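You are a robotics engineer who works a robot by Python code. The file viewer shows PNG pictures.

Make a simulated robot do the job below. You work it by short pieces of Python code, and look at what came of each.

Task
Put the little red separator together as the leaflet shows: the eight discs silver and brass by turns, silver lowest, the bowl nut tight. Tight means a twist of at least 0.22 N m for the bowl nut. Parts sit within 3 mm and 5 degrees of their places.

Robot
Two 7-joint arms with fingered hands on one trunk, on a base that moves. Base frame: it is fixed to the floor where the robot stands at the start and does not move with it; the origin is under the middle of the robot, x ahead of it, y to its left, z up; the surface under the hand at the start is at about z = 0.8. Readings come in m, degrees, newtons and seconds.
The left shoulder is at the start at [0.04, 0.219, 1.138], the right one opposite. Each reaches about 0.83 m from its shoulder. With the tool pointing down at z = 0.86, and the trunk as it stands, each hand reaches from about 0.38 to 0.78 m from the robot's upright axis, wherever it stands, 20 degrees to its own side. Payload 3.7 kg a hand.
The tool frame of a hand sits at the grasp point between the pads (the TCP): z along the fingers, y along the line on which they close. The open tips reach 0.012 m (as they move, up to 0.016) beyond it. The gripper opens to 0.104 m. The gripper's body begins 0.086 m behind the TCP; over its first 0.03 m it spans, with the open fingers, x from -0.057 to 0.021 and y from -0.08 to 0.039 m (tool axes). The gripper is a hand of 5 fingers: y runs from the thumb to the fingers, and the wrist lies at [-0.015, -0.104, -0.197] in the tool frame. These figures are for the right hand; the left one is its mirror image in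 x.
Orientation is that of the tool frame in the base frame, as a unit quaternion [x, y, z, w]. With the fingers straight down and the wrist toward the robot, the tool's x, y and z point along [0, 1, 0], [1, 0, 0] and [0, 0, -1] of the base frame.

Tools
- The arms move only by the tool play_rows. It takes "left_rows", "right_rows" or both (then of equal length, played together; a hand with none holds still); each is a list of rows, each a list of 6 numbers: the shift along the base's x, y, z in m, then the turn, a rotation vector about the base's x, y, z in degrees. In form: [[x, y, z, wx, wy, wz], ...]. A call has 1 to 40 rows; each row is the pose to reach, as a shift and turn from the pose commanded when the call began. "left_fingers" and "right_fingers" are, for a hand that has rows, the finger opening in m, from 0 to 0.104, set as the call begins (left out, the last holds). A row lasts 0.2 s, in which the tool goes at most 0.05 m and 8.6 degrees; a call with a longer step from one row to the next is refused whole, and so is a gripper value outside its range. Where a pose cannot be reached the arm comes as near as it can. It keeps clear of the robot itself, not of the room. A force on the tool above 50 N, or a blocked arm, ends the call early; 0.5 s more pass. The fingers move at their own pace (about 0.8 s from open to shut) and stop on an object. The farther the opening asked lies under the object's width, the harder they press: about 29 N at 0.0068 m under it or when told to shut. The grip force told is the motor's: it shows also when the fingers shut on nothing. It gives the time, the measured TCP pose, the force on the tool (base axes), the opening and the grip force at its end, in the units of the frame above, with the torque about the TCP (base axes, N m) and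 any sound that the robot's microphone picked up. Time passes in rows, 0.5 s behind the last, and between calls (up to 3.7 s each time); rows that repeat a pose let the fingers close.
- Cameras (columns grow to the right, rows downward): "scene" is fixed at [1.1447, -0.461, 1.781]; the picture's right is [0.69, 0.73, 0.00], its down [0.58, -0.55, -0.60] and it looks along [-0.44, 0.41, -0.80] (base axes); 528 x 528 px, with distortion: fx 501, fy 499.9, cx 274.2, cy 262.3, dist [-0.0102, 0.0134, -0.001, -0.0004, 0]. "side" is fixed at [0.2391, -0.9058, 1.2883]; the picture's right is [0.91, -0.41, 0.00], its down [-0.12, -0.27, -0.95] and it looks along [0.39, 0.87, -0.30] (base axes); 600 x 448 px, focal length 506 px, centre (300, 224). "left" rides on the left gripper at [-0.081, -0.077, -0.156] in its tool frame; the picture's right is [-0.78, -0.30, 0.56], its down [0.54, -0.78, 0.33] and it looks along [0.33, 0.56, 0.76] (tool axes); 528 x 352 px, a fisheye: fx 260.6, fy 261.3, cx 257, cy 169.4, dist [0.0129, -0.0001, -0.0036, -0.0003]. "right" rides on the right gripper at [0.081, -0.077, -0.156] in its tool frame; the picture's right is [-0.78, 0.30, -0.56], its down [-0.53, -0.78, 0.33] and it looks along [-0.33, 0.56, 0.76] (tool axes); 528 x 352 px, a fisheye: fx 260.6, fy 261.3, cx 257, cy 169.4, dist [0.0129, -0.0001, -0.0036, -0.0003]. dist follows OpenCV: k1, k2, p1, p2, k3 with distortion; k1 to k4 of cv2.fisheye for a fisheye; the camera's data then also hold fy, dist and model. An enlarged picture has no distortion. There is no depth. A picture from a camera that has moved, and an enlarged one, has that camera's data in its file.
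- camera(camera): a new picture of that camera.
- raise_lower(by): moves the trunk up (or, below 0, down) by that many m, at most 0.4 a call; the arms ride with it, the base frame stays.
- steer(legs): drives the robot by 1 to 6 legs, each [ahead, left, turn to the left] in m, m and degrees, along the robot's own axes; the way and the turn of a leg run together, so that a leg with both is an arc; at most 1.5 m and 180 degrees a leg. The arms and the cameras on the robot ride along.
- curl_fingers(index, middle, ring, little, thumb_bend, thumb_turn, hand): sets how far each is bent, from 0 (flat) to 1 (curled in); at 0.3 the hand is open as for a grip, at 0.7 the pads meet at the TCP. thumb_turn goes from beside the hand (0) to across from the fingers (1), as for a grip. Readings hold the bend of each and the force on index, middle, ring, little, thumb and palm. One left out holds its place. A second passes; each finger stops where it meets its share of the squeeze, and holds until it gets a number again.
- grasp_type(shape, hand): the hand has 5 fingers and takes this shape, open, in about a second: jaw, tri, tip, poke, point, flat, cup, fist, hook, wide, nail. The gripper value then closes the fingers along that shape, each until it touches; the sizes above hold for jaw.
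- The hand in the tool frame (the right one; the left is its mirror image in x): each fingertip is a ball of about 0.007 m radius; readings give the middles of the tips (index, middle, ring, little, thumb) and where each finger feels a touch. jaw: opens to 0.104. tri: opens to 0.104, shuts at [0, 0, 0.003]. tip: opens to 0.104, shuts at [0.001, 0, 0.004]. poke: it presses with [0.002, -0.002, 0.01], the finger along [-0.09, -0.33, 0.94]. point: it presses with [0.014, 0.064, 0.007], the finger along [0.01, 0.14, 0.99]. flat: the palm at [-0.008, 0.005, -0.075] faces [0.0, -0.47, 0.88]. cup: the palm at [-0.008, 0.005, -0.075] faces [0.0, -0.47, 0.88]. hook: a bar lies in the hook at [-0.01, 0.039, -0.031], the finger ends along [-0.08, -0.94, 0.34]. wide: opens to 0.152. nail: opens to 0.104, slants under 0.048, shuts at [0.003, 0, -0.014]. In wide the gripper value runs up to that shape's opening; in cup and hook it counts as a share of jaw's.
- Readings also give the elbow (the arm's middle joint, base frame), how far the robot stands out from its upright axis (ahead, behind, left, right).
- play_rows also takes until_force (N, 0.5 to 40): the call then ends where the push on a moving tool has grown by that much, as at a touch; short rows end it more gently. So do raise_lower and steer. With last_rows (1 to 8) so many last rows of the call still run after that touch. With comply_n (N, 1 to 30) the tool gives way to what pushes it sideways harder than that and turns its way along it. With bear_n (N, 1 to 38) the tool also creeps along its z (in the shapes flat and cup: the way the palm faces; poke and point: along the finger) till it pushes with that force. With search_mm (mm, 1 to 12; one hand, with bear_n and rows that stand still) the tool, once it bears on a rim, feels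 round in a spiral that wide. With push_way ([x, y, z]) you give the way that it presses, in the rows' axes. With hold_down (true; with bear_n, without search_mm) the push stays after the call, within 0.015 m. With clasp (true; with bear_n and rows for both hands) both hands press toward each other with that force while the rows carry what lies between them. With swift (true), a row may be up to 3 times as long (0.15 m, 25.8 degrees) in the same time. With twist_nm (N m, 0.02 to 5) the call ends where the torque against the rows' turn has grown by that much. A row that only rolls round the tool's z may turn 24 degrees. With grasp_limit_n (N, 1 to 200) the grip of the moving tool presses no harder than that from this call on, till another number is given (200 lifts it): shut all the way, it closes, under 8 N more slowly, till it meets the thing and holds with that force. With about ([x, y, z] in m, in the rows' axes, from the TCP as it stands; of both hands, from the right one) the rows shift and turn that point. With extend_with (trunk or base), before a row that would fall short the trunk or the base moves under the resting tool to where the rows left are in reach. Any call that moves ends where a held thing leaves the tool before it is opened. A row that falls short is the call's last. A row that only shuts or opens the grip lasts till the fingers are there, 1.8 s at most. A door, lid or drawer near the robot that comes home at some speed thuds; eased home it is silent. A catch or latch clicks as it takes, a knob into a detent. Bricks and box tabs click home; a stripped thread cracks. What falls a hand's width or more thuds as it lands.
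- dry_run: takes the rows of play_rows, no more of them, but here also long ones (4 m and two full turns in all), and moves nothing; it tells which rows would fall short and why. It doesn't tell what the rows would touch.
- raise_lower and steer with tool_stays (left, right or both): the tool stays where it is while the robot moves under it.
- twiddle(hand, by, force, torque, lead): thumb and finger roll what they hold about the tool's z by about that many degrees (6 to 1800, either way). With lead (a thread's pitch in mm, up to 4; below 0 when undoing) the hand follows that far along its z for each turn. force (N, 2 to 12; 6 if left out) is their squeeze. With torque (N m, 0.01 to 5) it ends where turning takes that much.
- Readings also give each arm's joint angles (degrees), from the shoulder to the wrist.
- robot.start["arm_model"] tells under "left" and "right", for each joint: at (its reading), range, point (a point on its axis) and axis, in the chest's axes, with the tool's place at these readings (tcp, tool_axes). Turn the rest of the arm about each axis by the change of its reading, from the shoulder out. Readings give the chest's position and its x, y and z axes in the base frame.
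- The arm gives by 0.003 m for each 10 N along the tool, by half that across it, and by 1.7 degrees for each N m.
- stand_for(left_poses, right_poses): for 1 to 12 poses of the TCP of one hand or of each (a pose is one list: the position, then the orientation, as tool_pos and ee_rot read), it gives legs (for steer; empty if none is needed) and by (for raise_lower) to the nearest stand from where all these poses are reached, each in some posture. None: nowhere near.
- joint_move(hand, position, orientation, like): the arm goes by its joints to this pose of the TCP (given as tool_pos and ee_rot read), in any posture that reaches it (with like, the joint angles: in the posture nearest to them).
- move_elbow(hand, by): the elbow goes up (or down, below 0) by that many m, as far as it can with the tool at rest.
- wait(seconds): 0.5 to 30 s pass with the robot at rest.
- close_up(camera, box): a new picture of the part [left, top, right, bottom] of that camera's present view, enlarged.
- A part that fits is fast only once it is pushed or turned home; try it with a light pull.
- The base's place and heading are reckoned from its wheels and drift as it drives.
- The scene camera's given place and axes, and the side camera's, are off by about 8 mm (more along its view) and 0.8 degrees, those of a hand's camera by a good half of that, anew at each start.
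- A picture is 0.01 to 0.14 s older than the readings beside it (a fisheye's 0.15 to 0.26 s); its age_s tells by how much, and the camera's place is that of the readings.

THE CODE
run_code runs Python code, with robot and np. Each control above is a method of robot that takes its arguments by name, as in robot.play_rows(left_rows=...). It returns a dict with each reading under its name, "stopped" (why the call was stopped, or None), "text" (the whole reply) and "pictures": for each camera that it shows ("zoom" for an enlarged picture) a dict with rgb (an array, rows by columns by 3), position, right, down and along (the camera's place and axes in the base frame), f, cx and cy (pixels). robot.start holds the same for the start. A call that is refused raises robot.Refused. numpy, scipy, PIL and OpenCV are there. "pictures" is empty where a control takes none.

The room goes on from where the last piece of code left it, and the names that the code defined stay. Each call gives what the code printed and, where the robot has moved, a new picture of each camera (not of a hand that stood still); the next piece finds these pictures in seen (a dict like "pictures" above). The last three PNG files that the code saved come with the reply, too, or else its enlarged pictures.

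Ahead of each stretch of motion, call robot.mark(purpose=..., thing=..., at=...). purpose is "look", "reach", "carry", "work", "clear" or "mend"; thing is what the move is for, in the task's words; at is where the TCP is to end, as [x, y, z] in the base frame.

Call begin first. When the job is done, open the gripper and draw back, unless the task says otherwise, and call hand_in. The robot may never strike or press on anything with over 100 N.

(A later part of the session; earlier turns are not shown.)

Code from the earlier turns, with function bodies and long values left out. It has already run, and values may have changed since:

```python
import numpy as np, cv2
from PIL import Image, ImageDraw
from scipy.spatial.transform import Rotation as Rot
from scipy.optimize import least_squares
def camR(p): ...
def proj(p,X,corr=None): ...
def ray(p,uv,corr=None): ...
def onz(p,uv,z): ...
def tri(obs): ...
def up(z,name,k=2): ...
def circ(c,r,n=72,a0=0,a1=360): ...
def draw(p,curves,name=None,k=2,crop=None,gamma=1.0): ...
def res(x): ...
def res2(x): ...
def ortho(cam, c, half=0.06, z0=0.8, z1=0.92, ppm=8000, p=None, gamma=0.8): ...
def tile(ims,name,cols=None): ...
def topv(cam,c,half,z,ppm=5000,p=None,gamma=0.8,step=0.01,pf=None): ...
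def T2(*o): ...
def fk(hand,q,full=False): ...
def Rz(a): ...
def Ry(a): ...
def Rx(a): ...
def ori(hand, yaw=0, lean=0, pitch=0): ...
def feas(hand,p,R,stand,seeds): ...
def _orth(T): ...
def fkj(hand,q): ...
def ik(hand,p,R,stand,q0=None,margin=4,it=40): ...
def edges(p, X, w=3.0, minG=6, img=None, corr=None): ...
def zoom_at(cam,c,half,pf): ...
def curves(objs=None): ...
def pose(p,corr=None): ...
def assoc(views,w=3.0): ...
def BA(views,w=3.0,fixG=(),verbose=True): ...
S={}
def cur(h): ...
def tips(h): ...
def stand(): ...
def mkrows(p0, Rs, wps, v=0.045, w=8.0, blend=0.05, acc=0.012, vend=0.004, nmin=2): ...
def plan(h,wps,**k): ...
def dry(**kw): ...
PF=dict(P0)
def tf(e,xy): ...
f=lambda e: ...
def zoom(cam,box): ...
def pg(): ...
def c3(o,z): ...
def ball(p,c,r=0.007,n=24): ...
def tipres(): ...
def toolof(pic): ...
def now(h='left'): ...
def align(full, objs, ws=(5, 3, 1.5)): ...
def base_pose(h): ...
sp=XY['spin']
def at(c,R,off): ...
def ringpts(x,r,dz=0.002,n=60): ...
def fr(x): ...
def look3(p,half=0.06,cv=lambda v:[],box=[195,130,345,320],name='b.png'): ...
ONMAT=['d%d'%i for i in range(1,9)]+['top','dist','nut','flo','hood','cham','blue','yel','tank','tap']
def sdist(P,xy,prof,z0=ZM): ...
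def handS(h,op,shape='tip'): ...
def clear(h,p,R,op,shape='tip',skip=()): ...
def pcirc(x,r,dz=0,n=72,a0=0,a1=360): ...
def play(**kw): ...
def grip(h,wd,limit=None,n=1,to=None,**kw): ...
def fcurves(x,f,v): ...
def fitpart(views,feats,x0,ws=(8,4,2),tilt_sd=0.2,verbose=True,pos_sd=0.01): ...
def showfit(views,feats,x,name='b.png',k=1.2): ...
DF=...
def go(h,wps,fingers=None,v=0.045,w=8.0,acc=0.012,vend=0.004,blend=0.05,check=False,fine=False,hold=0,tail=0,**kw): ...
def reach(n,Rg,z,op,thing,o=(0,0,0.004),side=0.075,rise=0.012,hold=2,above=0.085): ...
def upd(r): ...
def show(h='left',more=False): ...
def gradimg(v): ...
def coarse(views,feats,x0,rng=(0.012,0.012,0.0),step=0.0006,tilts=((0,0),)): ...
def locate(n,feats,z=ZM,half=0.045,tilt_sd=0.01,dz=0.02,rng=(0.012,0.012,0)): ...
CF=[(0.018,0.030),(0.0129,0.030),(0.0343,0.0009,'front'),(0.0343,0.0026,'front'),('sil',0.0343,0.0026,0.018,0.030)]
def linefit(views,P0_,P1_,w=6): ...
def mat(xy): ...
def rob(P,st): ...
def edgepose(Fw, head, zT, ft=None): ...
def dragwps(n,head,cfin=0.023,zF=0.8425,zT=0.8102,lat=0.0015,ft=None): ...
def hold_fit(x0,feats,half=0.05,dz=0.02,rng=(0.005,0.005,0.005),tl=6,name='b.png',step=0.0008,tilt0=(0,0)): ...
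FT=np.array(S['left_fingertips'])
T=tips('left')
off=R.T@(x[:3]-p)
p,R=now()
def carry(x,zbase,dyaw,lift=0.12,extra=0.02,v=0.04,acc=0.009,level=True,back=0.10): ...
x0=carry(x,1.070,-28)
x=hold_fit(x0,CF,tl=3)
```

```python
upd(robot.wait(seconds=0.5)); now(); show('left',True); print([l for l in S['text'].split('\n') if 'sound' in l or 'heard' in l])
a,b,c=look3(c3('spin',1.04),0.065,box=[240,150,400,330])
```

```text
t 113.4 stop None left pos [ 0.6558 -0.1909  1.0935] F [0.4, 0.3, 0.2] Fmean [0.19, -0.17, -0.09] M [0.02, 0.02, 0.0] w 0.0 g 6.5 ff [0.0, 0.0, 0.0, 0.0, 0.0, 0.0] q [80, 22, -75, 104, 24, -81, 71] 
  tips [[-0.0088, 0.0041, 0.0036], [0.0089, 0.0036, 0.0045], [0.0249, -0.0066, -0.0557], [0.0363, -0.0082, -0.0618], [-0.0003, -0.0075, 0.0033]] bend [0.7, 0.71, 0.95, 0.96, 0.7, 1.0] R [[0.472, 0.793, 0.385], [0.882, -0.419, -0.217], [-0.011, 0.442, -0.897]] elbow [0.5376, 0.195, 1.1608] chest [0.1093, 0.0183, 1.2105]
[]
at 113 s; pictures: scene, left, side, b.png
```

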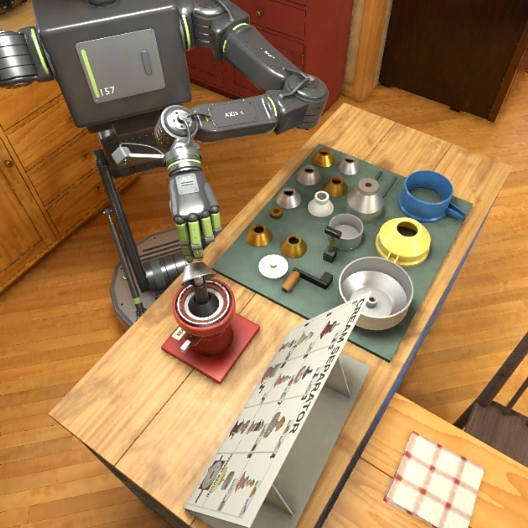

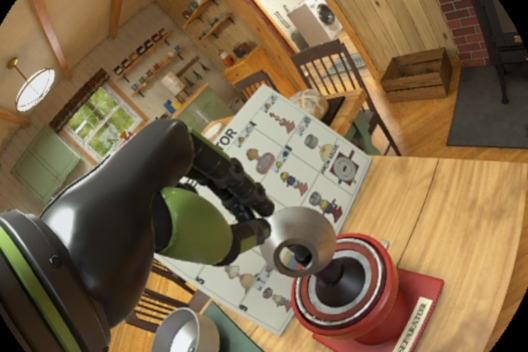

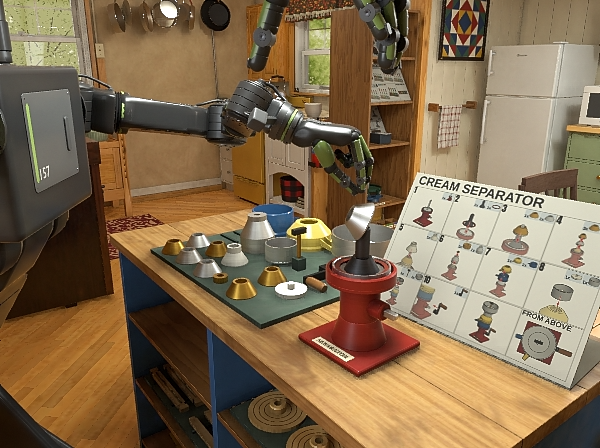

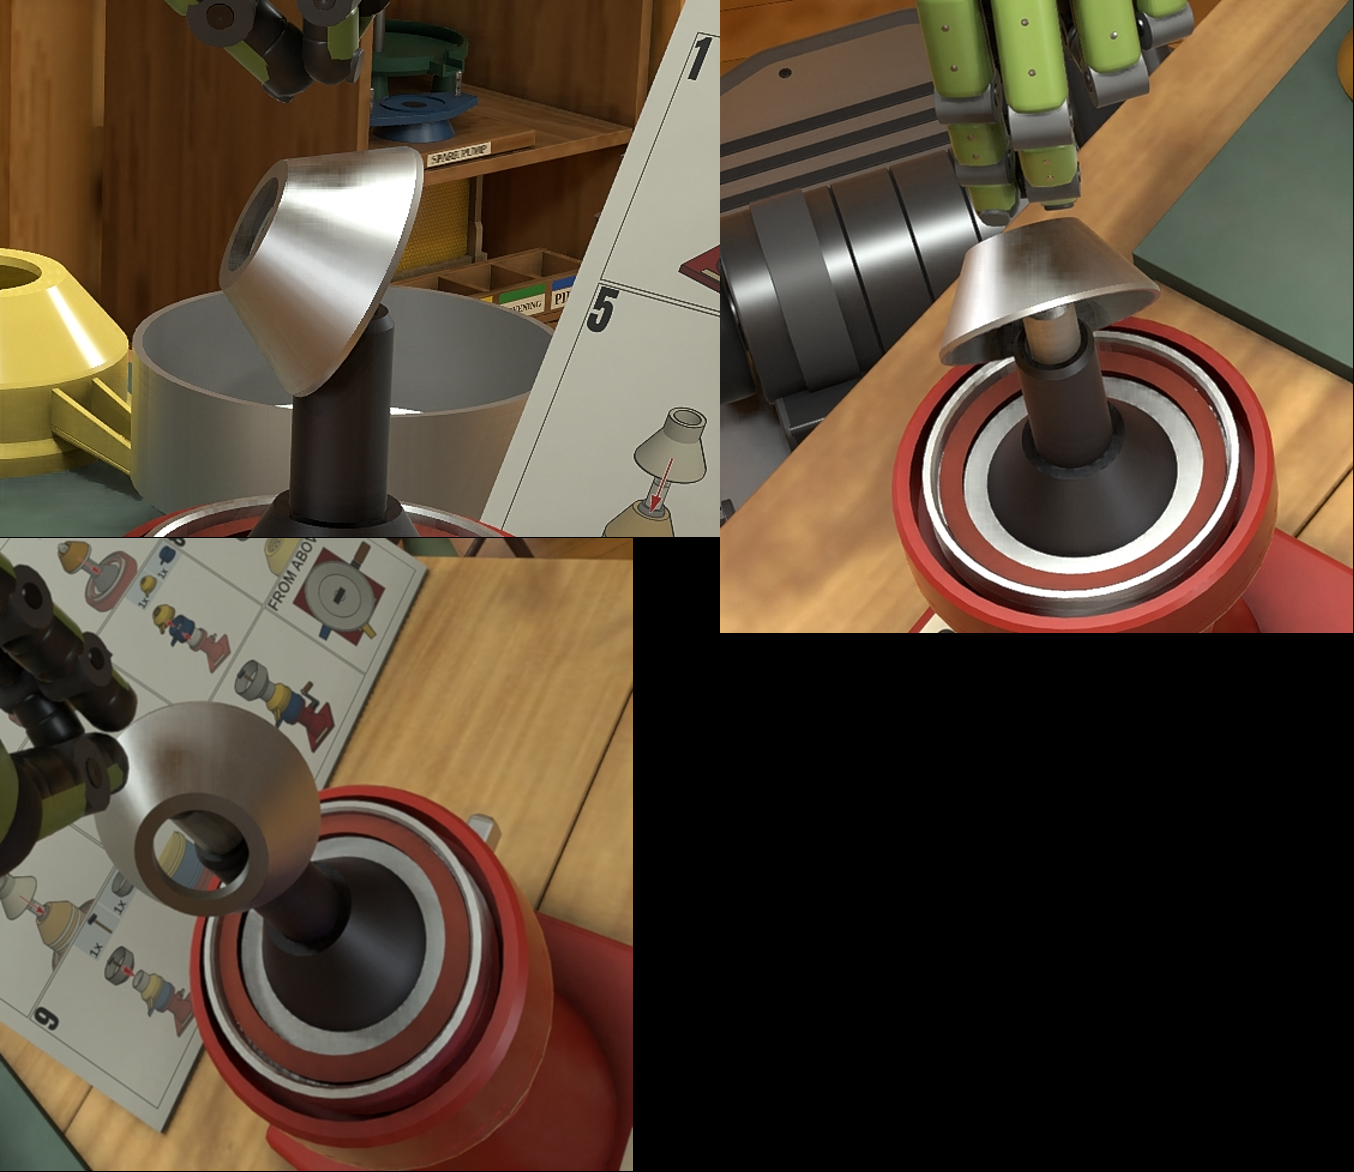

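```python
a=zoom_at('side',c3('spin',1.04),0.05,PF['side']); b=zoom_at('scene',c3('spin',1.04),0.05,PF['scene']); c=zoom('left',[255,195,350,290])
HF=[(0.018,0.030),(0.0129,0.030),(0.0343,0.0009),('sil',0.0343,0.0026,0.018,0.030)]
ts=[]
for hd in range(140,171,5):
    for tl in range(60,80,4):
        ax=np.cross([0,0,1],Rz(hd)@[1,0,0]); ts.append(tuple(ax[:2]*tl))
y=coarse([a,b,c],HF,np.array([0.667,-0.196,1.037]),rng=(0.008,0.008,0.008),step=0.001,tilts=ts)
y=fitpart([a,b,c],HF,y,ws=(8,5,3,2),tilt_sd=1); showfit([a,b,c],HF,y,'b.png',0.9)
Q=Rot.from_rotvec([y[3],y[4],0]).as_matrix(); axd=Q[:,2]; print(axd.round(3),np.degrees(np.arctan2(axd[1],axd[0])),np.degrees(np.arccos(axd[2])))
print('spindle top in disc frame',(Q.T@(c3('spin',1.0623)-y[:3])*1e3).round(1))
```

```text
fit [ 668.3 -198.2 1035.1] tilt [-24.4 -59. ] med 0.55 n 490 | to spindle [ 2.  -3.7]
[-0.83   0.343  0.441] 157.56714104092737 63.85457866933265
spindle top in disc frame [22.3 -6.3 14.9]
at 113 s; pictures: b.png
```

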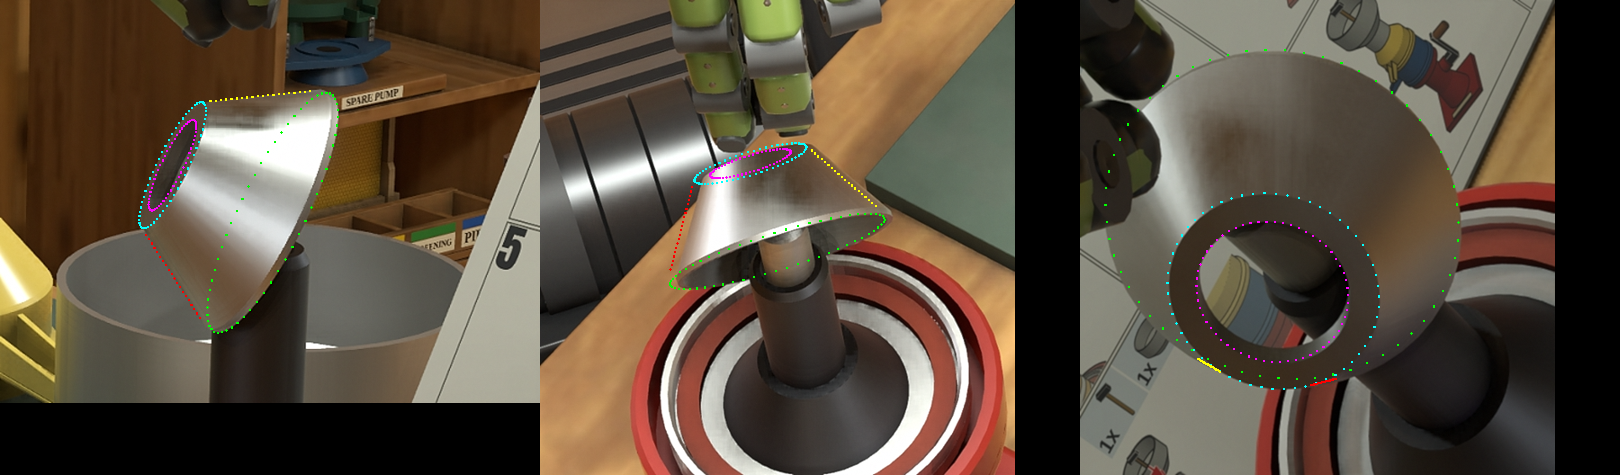

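```python
MPROF=[(0.0,.062),(0.1445,.062),(0.1452,.031),(0.163,.0165),(0.164,.0123),(0.2145,.0123),(0.215,.008),(0.2505,.008)]
def mclear(h,p,R,op,shape='tri',prof=MPROF):
    o=handS(h,op,shape); P=o[:,:3]@R.T+p; d=sdist(P,sp,prof,0.8117)-o[:,3]; return round(d.min()*1e3)
def hatpose(roll):
    z=-axd; upv=np.array([0,0,1.])-z*z[2]; upv/=np.linalg.norm(upv); lf=np.cross(upv,z)
    yv=np.cos(np.radians(roll))*upv+np.sin(np.radians(roll))*lf; R=np.stack([np.cross(yv,z),yv,z],1)
    return y[:3]+axd*0.0009-R@np.array([0,0,0.0005]),R
st=stand()
for roll in(45,60,75,90):
    pg_,Rh=hatpose(roll); p,R=now()
    rows=mkrows(p,R,[(p+[-0.03,0.012,0.012],R,0.02),(pg_+axd*0.06,Rh,0.02),(pg_,Rh)],v=0.03)
    q,ep,er,P=ik('left',pg_,Rh,st,S['left_joint angles'],it=80)
    print(roll,Rh[:,1].round(2),mclear('left',pg_,Rh,0.086),q.round(),robot.dry_run(left_rows=rows)['text'].split('\n')[0][:200])
```

```text
45 [0.56 0.53 0.63] 17 [  57.    5.  -81.   87.  -35. -102.  126.] every row is in reach
60 [0.53 0.72 0.45] 22 [  56.    1.  -76.   83.  -33. -107.  135.] every row is in reach
75 [0.47 0.85 0.23] 24 [  55.   -4.  -69.   80.  -31. -110.  144.] every row is in reach
90 [0.38 0.92 0.  ] 24 [  51.   -9.  -59.   77.  -33. -111.  150.] every row is in reach
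at 113 s; pictures: scene, side
```

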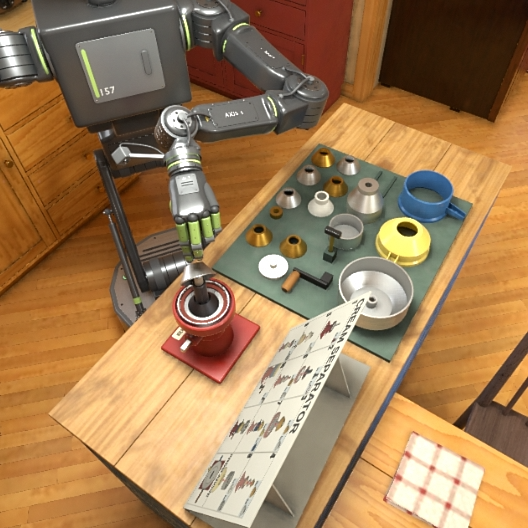

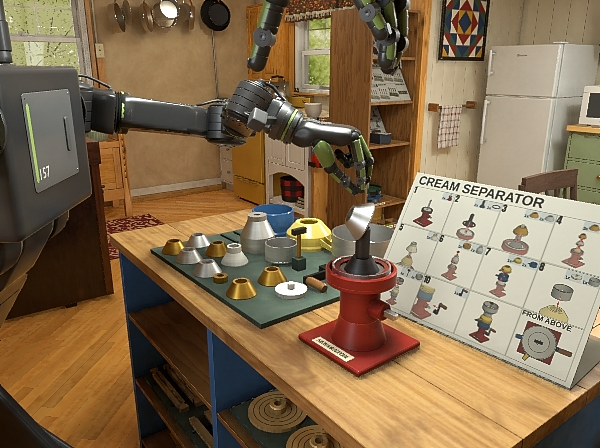

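```python
import inspect
for k in ('scene','side'):
    r=robot.camera(camera=k); print(r['text'][:200])
print(PF.keys(), {k:list(v.keys()) for k,v in PF.items()})
print(y, axd, HF, CF, DF, FT)
now(); show('left',True)
a,b,c=look3(np.array([*sp,1.04]),0.09,box=[100,50,450,350])
im=Image.new('RGB',(1130,530)); im.paste(Image.fromarray(PF['scene']['rgb']),(0,0)); im.paste(Image.fromarray(PF['side']['rgb']),(530,0)); im.save('a.png')
```

```text
taken
taken
dict_keys(['scene', 'right', 'left', 'side']) {'scene': ['position', 'right', 'down', 'along', 'f', 'cx', 'cy', 'fy', 'dist', 'model', 'age_s', 'rgb', 'cam', 'stand', '_R'], 'right': ['position', 'right', 'down', 'along', 'f', 'cx', 'cy', 'fy', 'dist', 'model', 'age_s', 'rgb', 'cam'], 'left': ['position', 'right', 'down', 'along', 'f', 'cx', 'cy', 'fy', 'dist', 'model', 'age_s', 'rgb', 'cam'], 'side': ['position', 'right', 'down', 'along', 'f', 'cx', 'cy', 'age_s', 'rgb', 'cam', 'stand', '_R']}
[ 0.66825834 -0.19818791  1.03509814 -0.42528336 -1.03013753] [-0.82974881  0.34255461  0.44065094] [(0.018, 0.03), (0.0129, 0.03), (0.0343, 0.0009), ('sil', 0.0343, 0.0026, 0.018, 0.03)] [(0.018, 0.03), (0.0129, 0.03), (0.0343, 0.0009, 'front'), (0.0343, 0.0026, 'front'), ('sil', 0.0343, 0.0026, 0.018, 0.03)] [(0.0084, 0.078), (0.0309, 0.0, 'front'), (0.0123, 0.0745, 'front'), ('sil', 0.0123, 0.028, 0.0123, 0.074), ('sil', 0.0309, 0.0, 0.0162, 0.026)] [[-0.0081  0.0368  0.0042]
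 [ 0.0074  0.038   0.0045]
 [ 0.0248 -0.007  -0.0552]
 [ 0.0373 -0.0077 -0.0615]
 [-0.0005 -0.0381  0.0033]]
t 113.4 stop None left pos [ 0.6558 -0.1909  1.0935] F [0.4, 0.3, 0.2] Fmean [0.19, -0.17, -0.09] M [0.02, 0.02, 0.0] w 0.0 g 6.5 ff [0.0, 0.0, 0.0, 0.0, 0.0, 0.0] q [80, 22, -75, 104, 24, -81, 71] 
  tips [[-0.0088, 0.0041, 0.0036], [0.0089, 0.0036, 0.0045], [0.0249, -0.0066, -0.0557], [0.0363, -0.0082, -0.0618], [-0.0003, -0.0075, 0.0033]] bend [0.7, 0.71, 0.95, 0.96, 0.7, 1.0] R [[0.472, 0.793, 0.385], [0.882, -0.419, -0.217], [-0.011, 0.442, -0.897]] elbow [0.5376, 0.195, 1.1608] chest [0.1093, 0.0183, 1.2105]
at 113 s; pictures: b.png, a.png
```

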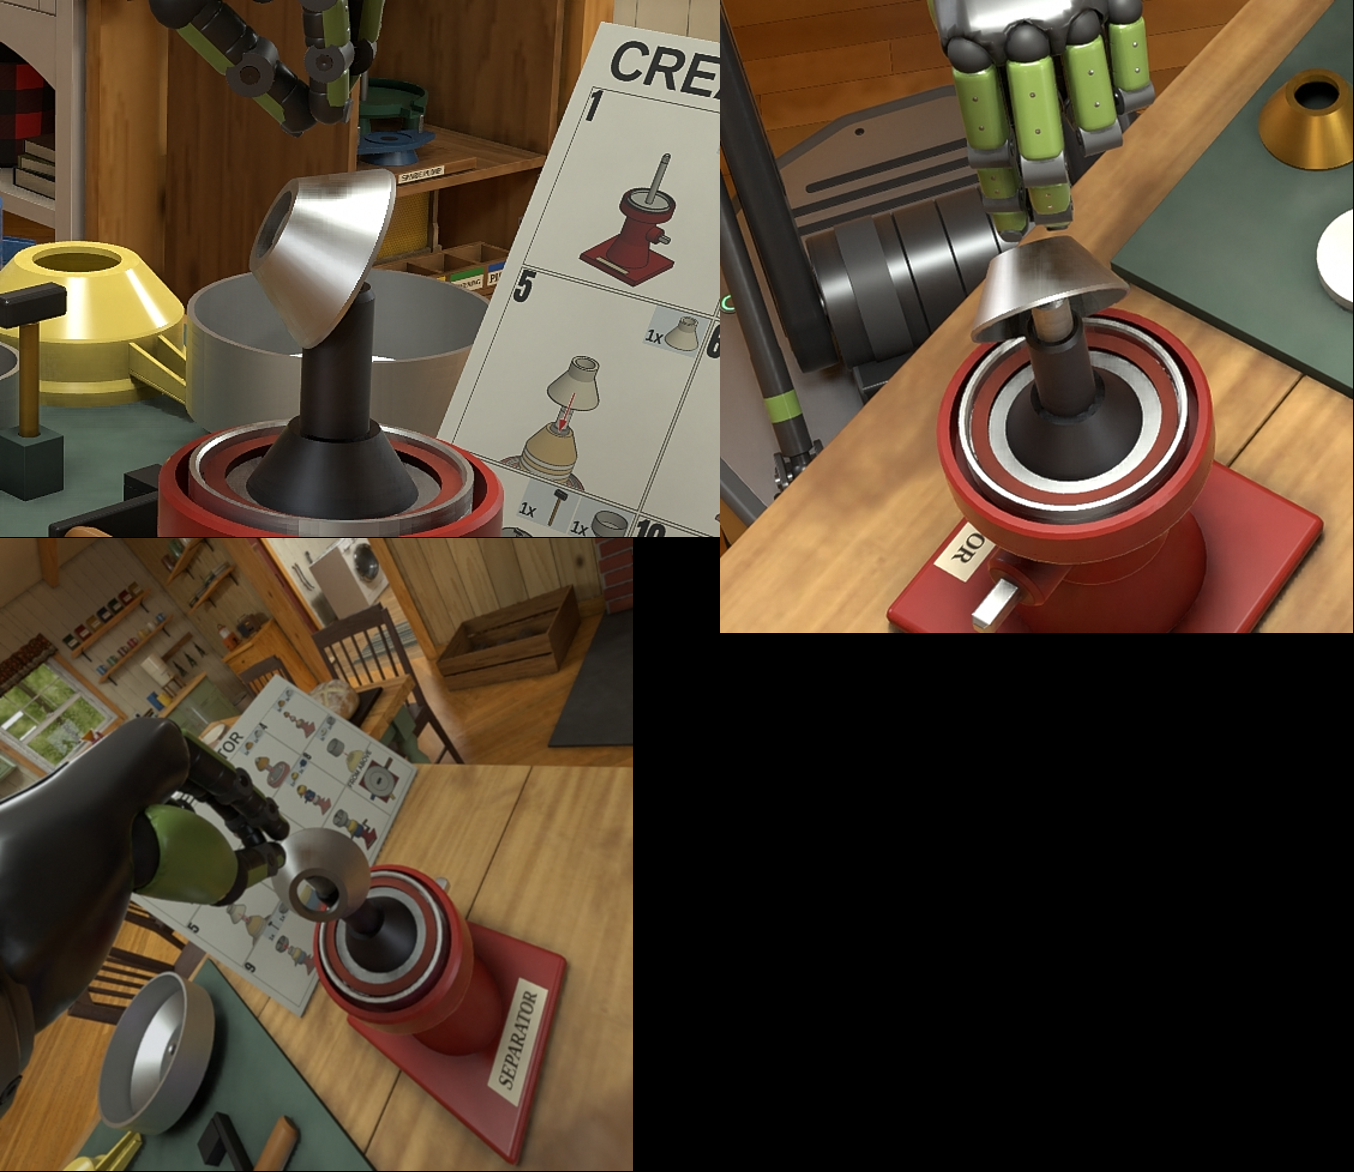

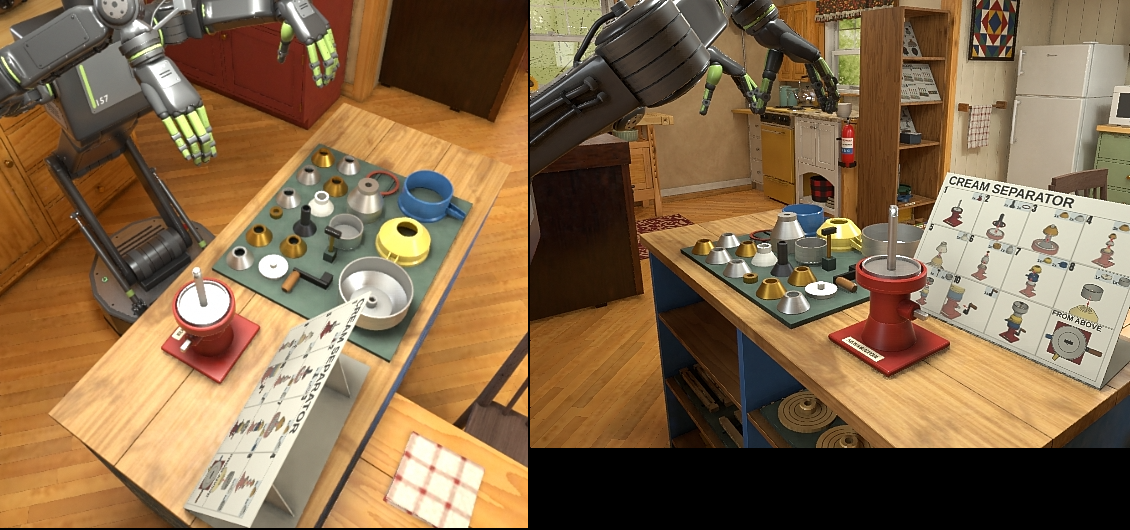

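```python
o=handS('left',0.015,'tri'); print(o.shape); 
print((o[o[:,2]>-0.05]*1e3).round(0)[:60].tolist())
print(MPROF); print(ONMAT)
pg_,Rh=hatpose(60); print(pg_,Rh.round(3))
p,R=now()
v=zoom_at('side',p+[0,0,0.02],0.06,PF['side']); v2=zoom_at('scene',p+[0,0,0.02],0.06,PF['scene'])
tp=tips('left'); print(tp)
tile([draw(v,[],k=1.3),draw(v2,[],k=1.3)],'a.png') if False else None
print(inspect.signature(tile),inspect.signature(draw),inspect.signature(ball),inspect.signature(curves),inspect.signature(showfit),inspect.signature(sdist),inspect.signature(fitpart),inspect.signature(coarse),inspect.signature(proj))
```

```text
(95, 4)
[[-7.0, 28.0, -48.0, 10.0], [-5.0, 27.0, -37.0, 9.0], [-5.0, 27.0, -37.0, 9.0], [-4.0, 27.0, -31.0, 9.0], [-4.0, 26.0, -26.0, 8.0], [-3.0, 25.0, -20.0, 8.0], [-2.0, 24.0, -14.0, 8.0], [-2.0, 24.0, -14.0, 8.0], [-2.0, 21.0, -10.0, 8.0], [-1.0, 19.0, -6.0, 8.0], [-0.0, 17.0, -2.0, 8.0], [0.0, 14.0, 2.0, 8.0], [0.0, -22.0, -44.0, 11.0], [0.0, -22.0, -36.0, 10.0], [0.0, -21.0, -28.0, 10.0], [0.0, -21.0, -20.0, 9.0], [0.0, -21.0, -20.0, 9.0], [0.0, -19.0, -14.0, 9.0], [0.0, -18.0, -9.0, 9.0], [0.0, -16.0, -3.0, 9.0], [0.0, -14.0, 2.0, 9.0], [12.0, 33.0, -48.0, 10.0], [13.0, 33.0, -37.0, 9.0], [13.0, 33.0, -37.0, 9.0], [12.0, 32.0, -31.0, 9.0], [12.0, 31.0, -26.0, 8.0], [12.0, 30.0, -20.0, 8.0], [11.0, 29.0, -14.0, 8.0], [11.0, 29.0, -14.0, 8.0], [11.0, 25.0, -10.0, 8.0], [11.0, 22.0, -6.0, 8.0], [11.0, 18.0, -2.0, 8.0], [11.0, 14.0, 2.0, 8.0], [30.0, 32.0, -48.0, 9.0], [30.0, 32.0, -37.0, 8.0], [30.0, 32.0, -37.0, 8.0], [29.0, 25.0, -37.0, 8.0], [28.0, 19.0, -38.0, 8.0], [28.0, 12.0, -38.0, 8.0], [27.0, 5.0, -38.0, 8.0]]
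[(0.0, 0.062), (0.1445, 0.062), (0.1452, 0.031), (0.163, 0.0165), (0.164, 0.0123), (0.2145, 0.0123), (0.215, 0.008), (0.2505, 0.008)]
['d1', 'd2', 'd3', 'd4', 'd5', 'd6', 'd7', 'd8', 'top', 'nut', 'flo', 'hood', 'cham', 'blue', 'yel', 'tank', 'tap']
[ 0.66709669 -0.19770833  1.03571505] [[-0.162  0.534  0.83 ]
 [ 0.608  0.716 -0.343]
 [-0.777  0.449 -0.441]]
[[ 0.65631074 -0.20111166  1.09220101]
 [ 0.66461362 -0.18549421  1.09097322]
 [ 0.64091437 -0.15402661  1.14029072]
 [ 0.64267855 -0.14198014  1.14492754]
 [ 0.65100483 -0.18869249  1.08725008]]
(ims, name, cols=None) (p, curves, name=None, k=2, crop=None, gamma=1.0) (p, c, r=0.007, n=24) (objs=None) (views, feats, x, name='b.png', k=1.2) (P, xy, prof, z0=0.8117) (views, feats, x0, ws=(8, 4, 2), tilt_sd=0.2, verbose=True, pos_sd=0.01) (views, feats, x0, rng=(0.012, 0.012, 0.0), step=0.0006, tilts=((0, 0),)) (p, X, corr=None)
at 113 s; pictures: 424_zoom.png, 425_zoom.png
```

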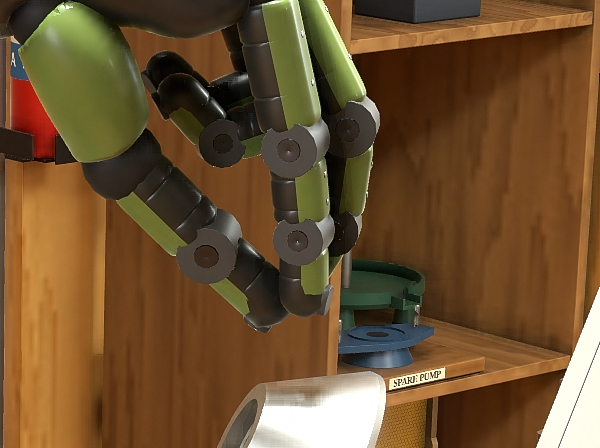

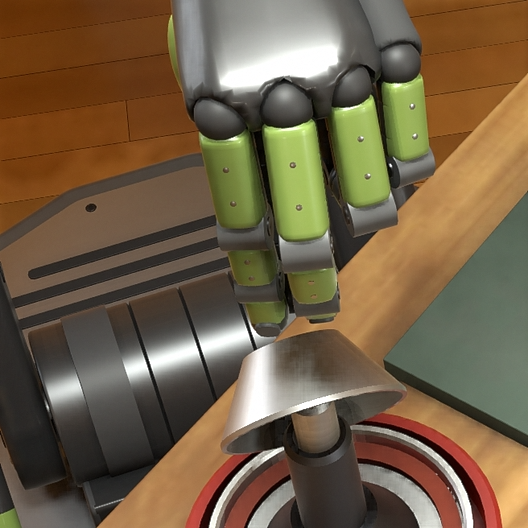

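```python
p,R=now(); pg_,Rh=hatpose(60)
robot.mark(purpose='mend',thing='silver disc cocked on the spindle',at=pg_.tolist())
go('left',[(p+[-0.025,0.010,0.018],R,0.02),(pg_+axd*0.062,Rh,0.02),(pg_+axd*0.040,Rh)],fingers=0.086,check=True)
show('left',True)
def hv(v): return [c for t in tips('left')[[0,1,4]] for c in [ball(v,t)]]
vs=[zoom_at(k,y[:3]+axd*0.02,0.07,PF[k]) for k in('side','scene')]+[zoom('left',[180,110,380,310])]
x=fitpart(vs[:2],HF,y,ws=(3,2),tilt_sd=2)
print(x,y)
showfit(vs,HF,y,'b.png',1.0)
```

```text
go n=15 err [0.5 0.8 1.4] [ 0.3  0.1 -0.2] | t 116.9 stop None left pos [ 0.6344 -0.1832  1.0547] F [0.3, -0.1, -0.4] Fmean None M [-0.03, 0.02, 0.0] w 0.0867 g 0.1 ff [0.0, 0.0, 0.1, 0.1, 0.1, 0.1] q [51, 1, -72, 93, -40, -111, 126] 
t 116.9 stop None left pos [ 0.6344 -0.1832  1.0547] F [0.3, -0.1, -0.4] Fmean None M [-0.03, 0.02, 0.0] w 0.0867 g 0.1 ff [0.0, 0.0, 0.1, 0.1, 0.1, 0.1] q [51, 1, -72, 93, -40, -111, 126] 
  tips [[-0.009, 0.0495, 0.004], [0.008, 0.0498, 0.0034], [0.0252, -0.0075, -0.056], [0.0355, -0.0088, -0.0614], [0.0003, -0.0509, 0.0029]] bend [0.37, 0.37, 0.95, 0.96, 0.37, 0.98] R [[-0.162, 0.537, 0.828], [0.612, 0.713, -0.343], [-0.774, 0.451, -0.444]] elbow [0.452, 0.1061, 1.0189] chest [0.109, 0.019, 1.2099]
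fit [ 668.2 -198.4 1035.2] tilt [-24.5 -58.9] med 0.31 n 327 | to spindle [ 1.9 -3.9]
[ 0.66819332 -0.19838899  1.03524158 -0.42681327 -1.02828421] [ 0.66825834 -0.19818791  1.03509814 -0.42528336 -1.03013753]
at 117 s; pictures: scene, left, side, b.png
```

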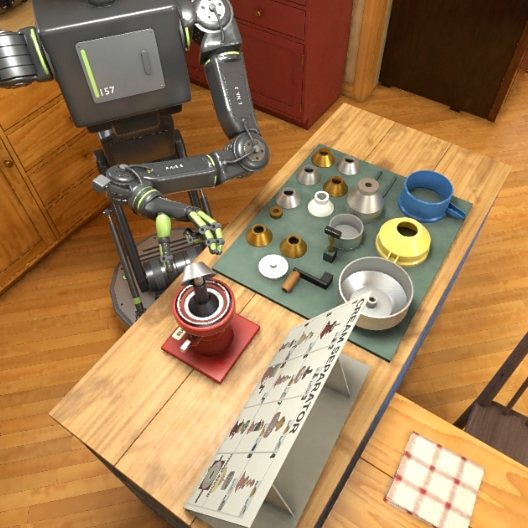

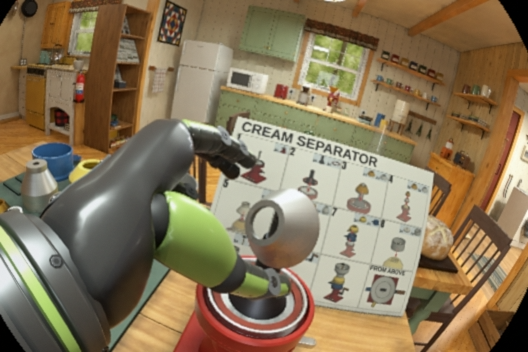

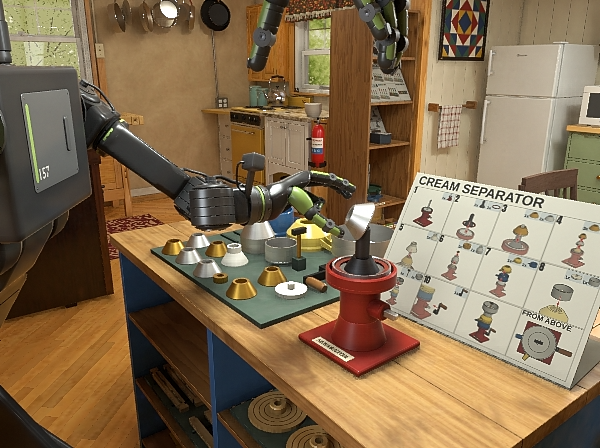

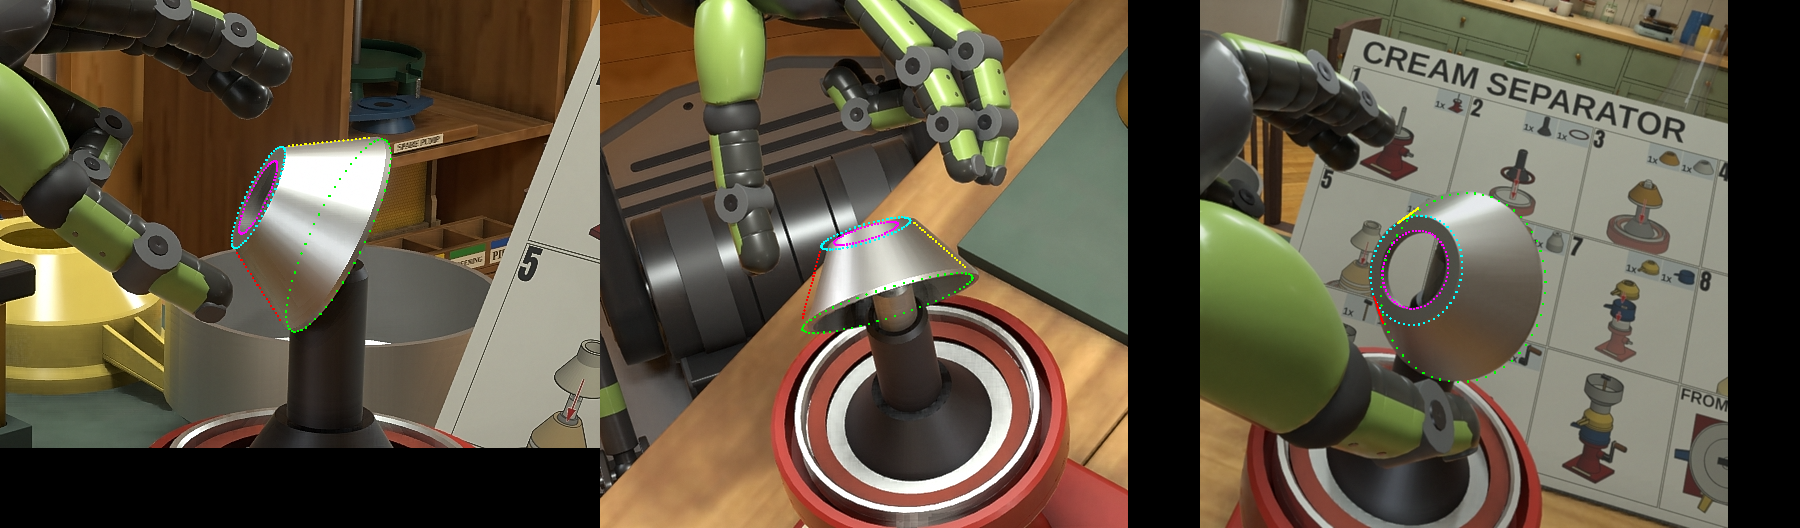

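```python
go('left',[(pg_,Rh)],fine=True,v=0.015,acc=0.006,vend=0.003)
print(tips('left')[[0,1,4]])
def indisc(x,P):
    Q=Rot.from_rotvec([x[3],x[4],0]).as_matrix(); L=(np.atleast_2d(P)-x[:3])@Q
    return np.c_[np.hypot(L[:,0],L[:,1])*1e3,np.degrees(np.arctan2(L[:,1],L[:,0])),L[:,2]*1e3].round(1)
print(indisc(y,tips('left')[[0,1,4]]))
```

```text
go n=6 err [0.4 0.5 0. ] [-0.  -0.2 -0.1] | t 118.3 stop None left pos [ 0.6675 -0.1972  1.0357] F [0.4, -0.2, 0.1] Fmean None M [0.01, 0.0, -0.03] w 0.0867 g 0.1 ff [0.1, 0.0, 0.0, 0.1, 0.0, 0.0] q [52, -1, -70, 84, -40, -104, 130] 
[[ 0.69863128 -0.16859674  1.06327847]
 [ 0.69559848 -0.15784098  1.05045016]
 [ 0.64263536 -0.23441022  1.01130825]]
[[  50.8   27.6   -2.6]
 [  51.1   46.8   -2.1]
 [  50.3 -143.1   -1.6]]
at 118 s; pictures: scene, left, side
```

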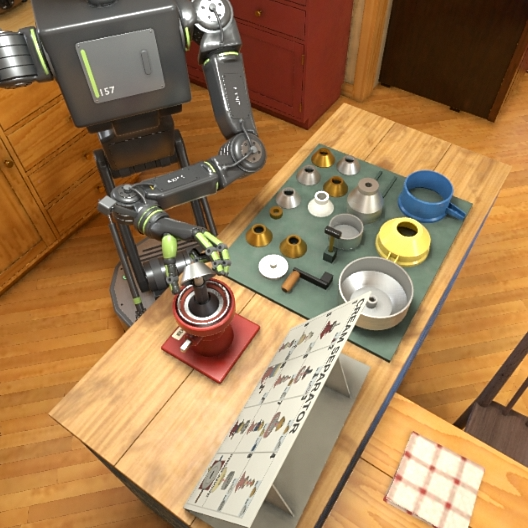

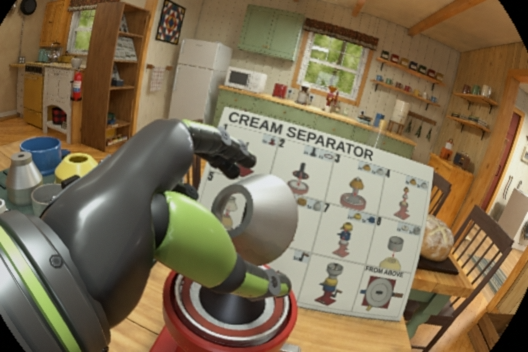

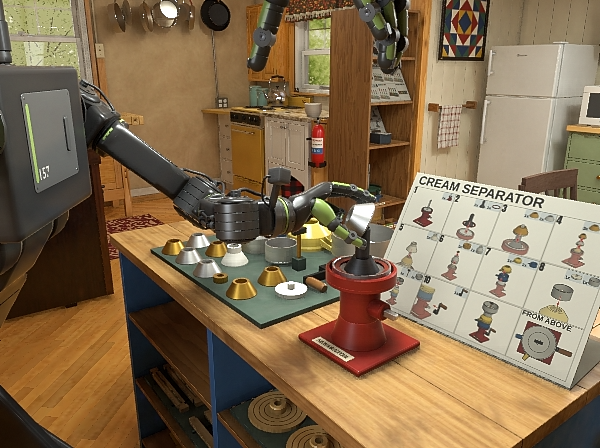

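```python
Qd=Rot.from_rotvec([y[3],y[4],0]).as_matrix()
TOP=np.array([*sp,1.0623])
def lev_path(p,R,yawf=15):
    off=R.T@(y[:3]-p); Rd=R.T@Qd      # disc frame in tool
    l0=Qd.T@(TOP-y[:3]); u=np.r_[l0[:2]/np.linalg.norm(l0[:2]),0]
    R1=Qd.T@R; yw=np.degrees(np.arctan2(R1[1,1],R1[0,1])); Rf=Rz(yawf-yw)@R1
    rv=Rot.from_matrix(Rf@R.T).as_rotvec(); w=[]
    for s,a,b in [(0.06,0.014,0.005),(0.5,0.006,0.004),(1,0.0,0.006)]:
        Ri=Rot.from_rotvec(rv*s).as_matrix()@R; c=TOP-Ri@Rd@(u*a+[0,0,b]); w.append((c-Ri@off,Ri,0.004))
    return w,off,Rf
p,R=now(); w,off,Rf=lev_path(p,R)
print(robot.dry_run(left_rows=mkrows(p,R,w,v=0.012,w=7))['text'][:300])
r=grip('left',0.050,limit=6.5)
ff=S['left_finger forces']; print(indisc(y,tips('left')[[0,1,4]]))
if 0.058<S['left_width']<0.072 and min(ff[0],ff[1],ff[4])>0.8:
    p,R=now(); w,off,Rf=lev_path(p,R)
    go('left',w,v=0.012,w=7,acc=0.005)
    p,R=now(); x0=np.r_[p+R@off,0,0]
    x=hold_fit(x0,HF,tl=6)
```

```text
every row is in reach
left fingertips at the last pose, as now bent (base frame): [[0.716, -0.189, 1.053], [0.712, -0.173, 1.053], [0.653, -0.171, 1.113], [0.649, -0.161, 1.118], [0.617, -0.207, 1.054]]
t 119.4 stop None left pos [ 0.6671 -0.1971  1.0357] F [-0.2, 0.7, -0.7] Fmean [-0.17, 0.2, -0.03] M [0.01, 0.01, 0.01] w 0.0551 g 6.3 ff [0.0, 0.0, 1.5, 0.0, 1.1, 0.1] q [52, -1, -70, 84, -40, -104, 130] touch [None, None, [0.0222, -0.0021, -0.0366], None, [0.0047, -0.0348, -0.0179]]
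  tips [-0.0085, 0.0341, 0.0038] [0.0084, 0.0331, 0.0046] [-0.0005, -0.034, 0.003]
[[  35.4   24.1   -2.1]
 [  34.6   52.1   -3. ]
 [  33.6 -142.3   -1.4]]
at 120 s; pictures: scene, left, side
```

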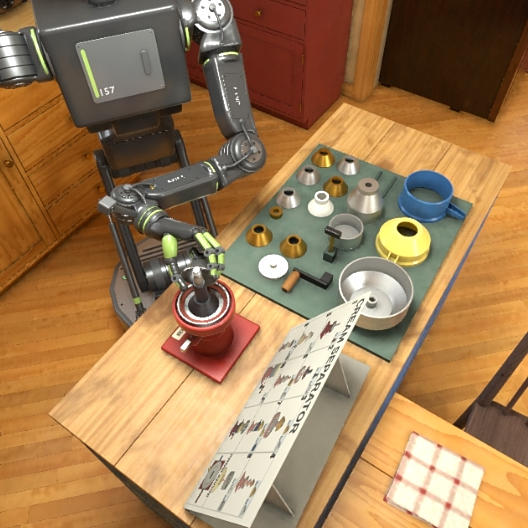

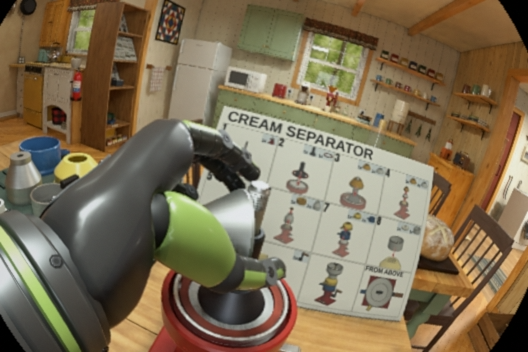

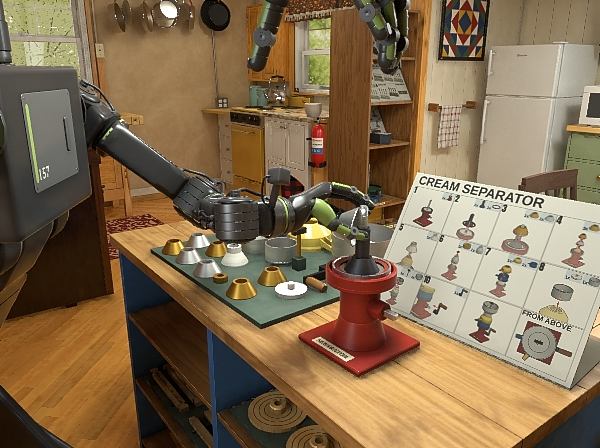

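```python
p,R=now()
a=zoom_at('side',p,0.07,PF['side']); b=zoom_at('scene',p,0.07,PF['scene']); c=zoom('left',[170,110,350,310])
tile([draw(v,[],k=1.1) for v in(a,b,c)],'a.png')
show('left',True)
```

```text
t 119.4 stop None left pos [ 0.6671 -0.1971  1.0357] F [-0.2, 0.7, -0.7] Fmean [-0.17, 0.2, -0.03] M [0.01, 0.01, 0.01] w 0.0551 g 6.3 ff [0.0, 0.0, 1.5, 0.0, 1.1, 0.1] q [52, -1, -70, 84, -40, -104, 130] touch [None, None, [0.0222, -0.0021, -0.0366], None, [0.0047, -0.0348, -0.0179]]
  tips [[-0.0085, 0.0341, 0.0038], [0.0084, 0.0331, 0.0046], [0.0252, -0.0068, -0.0567], [0.0364, -0.0079, -0.0629], [-0.0005, -0.034, 0.003]] bend [0.49, 0.5, 0.96, 0.97, 0.47, 1.0] R [[-0.158, 0.534, 0.83], [0.608, 0.715, -0.344], [-0.778, 0.45, -0.438]] elbow [0.4485, 0.0981, 1.0184] chest [0.1091, 0.0189, 1.2099]
at 120 s; pictures: a.png
```

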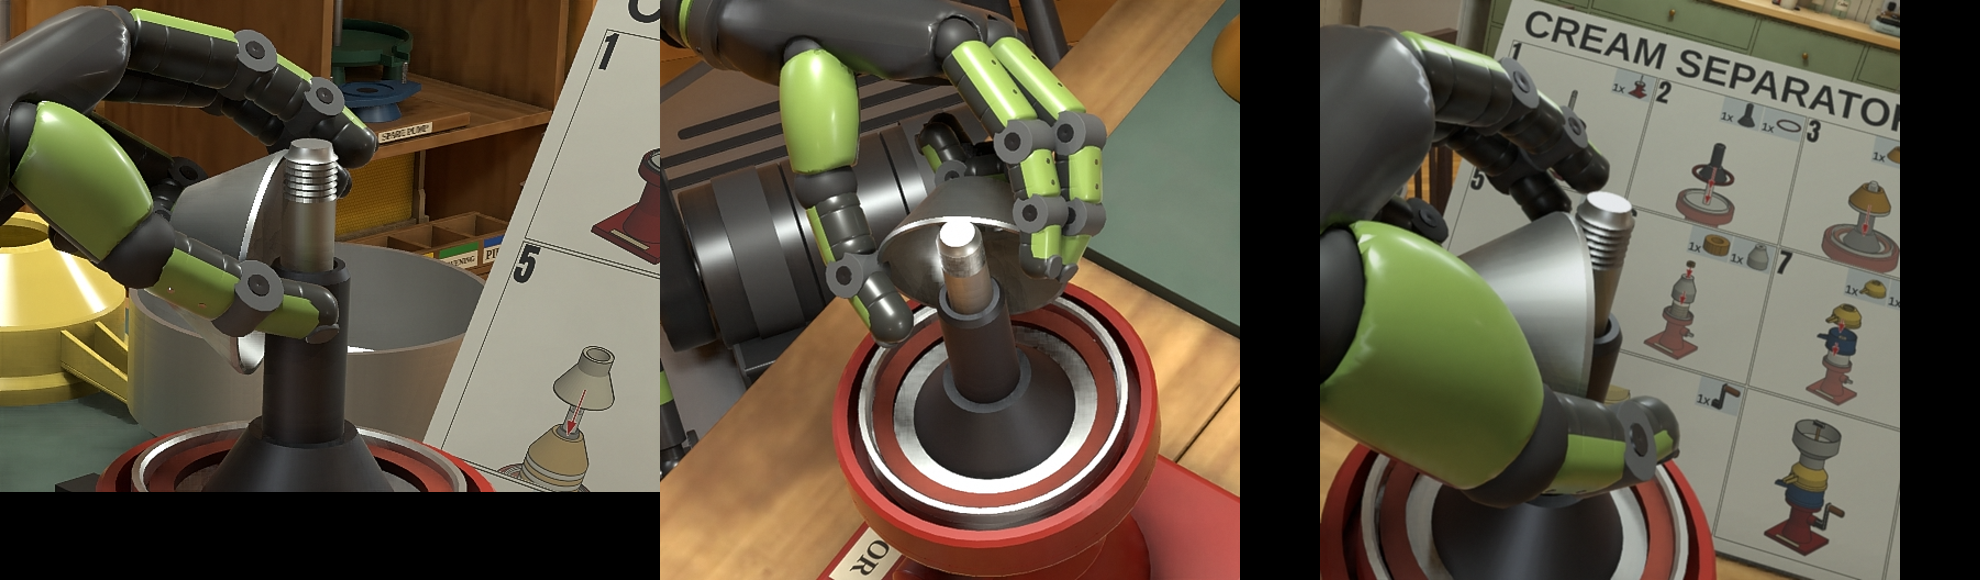

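```python
def pix(v,u,k=1.1,ox=0): return np.array([(u[0]-ox)/k,u[1]/k])
# hand-picked rim points (base rim) and cone points
ra=[pix(a,u) for u in [(281,153),(267,180),(253,222),(247,255),(244,355),(252,373),(261,360)]]
rb=[pix(b,u,ox=660) for u in [(882,255),(900,232),(940,221),(985,220),(1012,228),(900,290),(930,303),(1020,310),(1055,295)]]
rc=[pix(c,u,ox=1320) for u in [(1575,212),(1588,240),(1592,300),(1588,380)]]
ta=[pix(a,u) for u in [(187,187),(172,212)]]
def ringpts(x,r,z,n=360):
    Q=Rot.from_rotvec([x[3],x[4],0]).as_matrix(); t=np.linspace(0,2*np.pi,n,endpoint=False)
    return np.c_[r*np.cos(t),r*np.sin(t),np.full(n,z)]@Q.T+x[:3]
def res(x):
    o=[]
    for v,P,r_,z_ in[(a,ra,.0335,.001),(b,rb,.0335,.001),(c,rc,.0335,.001),(a,ta,.018,.03)]:
        U=proj(v,ringpts(x,r_,z_,720)); o+=[np.linalg.norm(U-q,axis=1).min() for q in P]
    return np.array(o)
best=None
for t0 in[(-.3,-1.3),(-.5,-1.2),(0,-1.4),(-.7,-1.2)]:
    s=least_squares(res,np.r_[0.652,-0.19,1.03,t0],x_scale=[.001]*3+[.03]*2,diff_step=1e-3)
    if best is None or s.cost<best.cost: best=s
print(best.x,best.cost,res(best.x).round(1))
x=fitpart([a,b,c],HF,best.x,ws=(4,2),tilt_sd=2); showfit([a,b,c],HF,x,'b.png',1.0)
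Q=Rot.from_rotvec([x[3],x[4],0]).as_matrix(); print('axis',Q[:,2],'tool',R.T@Q[:,2],'centre in tool',R.T@(x[:3]-p))
print(indisc(x,tips('left'))); print(indisc(x,np.array([t for t in S['left_touch'] if t])@R.T+p))
print(indisc(x,[[*sp,z] for z in (1.0623,1.055,1.04,1.026,1.0)]))
```

```text
[ 0.65898272 -0.18695843  1.0244358  -1.02481586 -1.09707634] 23.107531765442413 [0.7 0.4 0.5 0.5 3.1 2.2 0.3 0.1 1.2 0.5 0.4 2.1 0.7 2.7 1.5 1.2 0.3 1.1
 2.6 1.  0.2 1.8]
fit [ 658.8 -187.2 1024. ] tilt [-58.4 -61.7] med 0.69 n 306 | to spindle [-7.5  7.2]
axis [-0.72341366  0.68473563  0.08837303] tool [ 0.46208015  0.14313748 -0.8752106 ] centre in tool [ 0.01649085 -0.0025819  -0.0051276 ]
[[  43.    -4.4  -14.1]
 [  37.2   16.2   -7.1]
 [  19.9 -104.4   48.6]
 [  16.8 -125.8   59. ]
 [  31.  -138.6  -19.5]]
[[  10.4  -91.7   30.3]
 [  36.6 -133.2    1.1]]
[[ 39.1 -43.6  -7. ]
 [ 31.8 -43.7  -7.6]
 [ 16.9 -43.9  -9. ]
 [  2.9 -45.9 -10.2]
 [ 23.  136.9 -12.5]]
at 120 s; pictures: b.png
```

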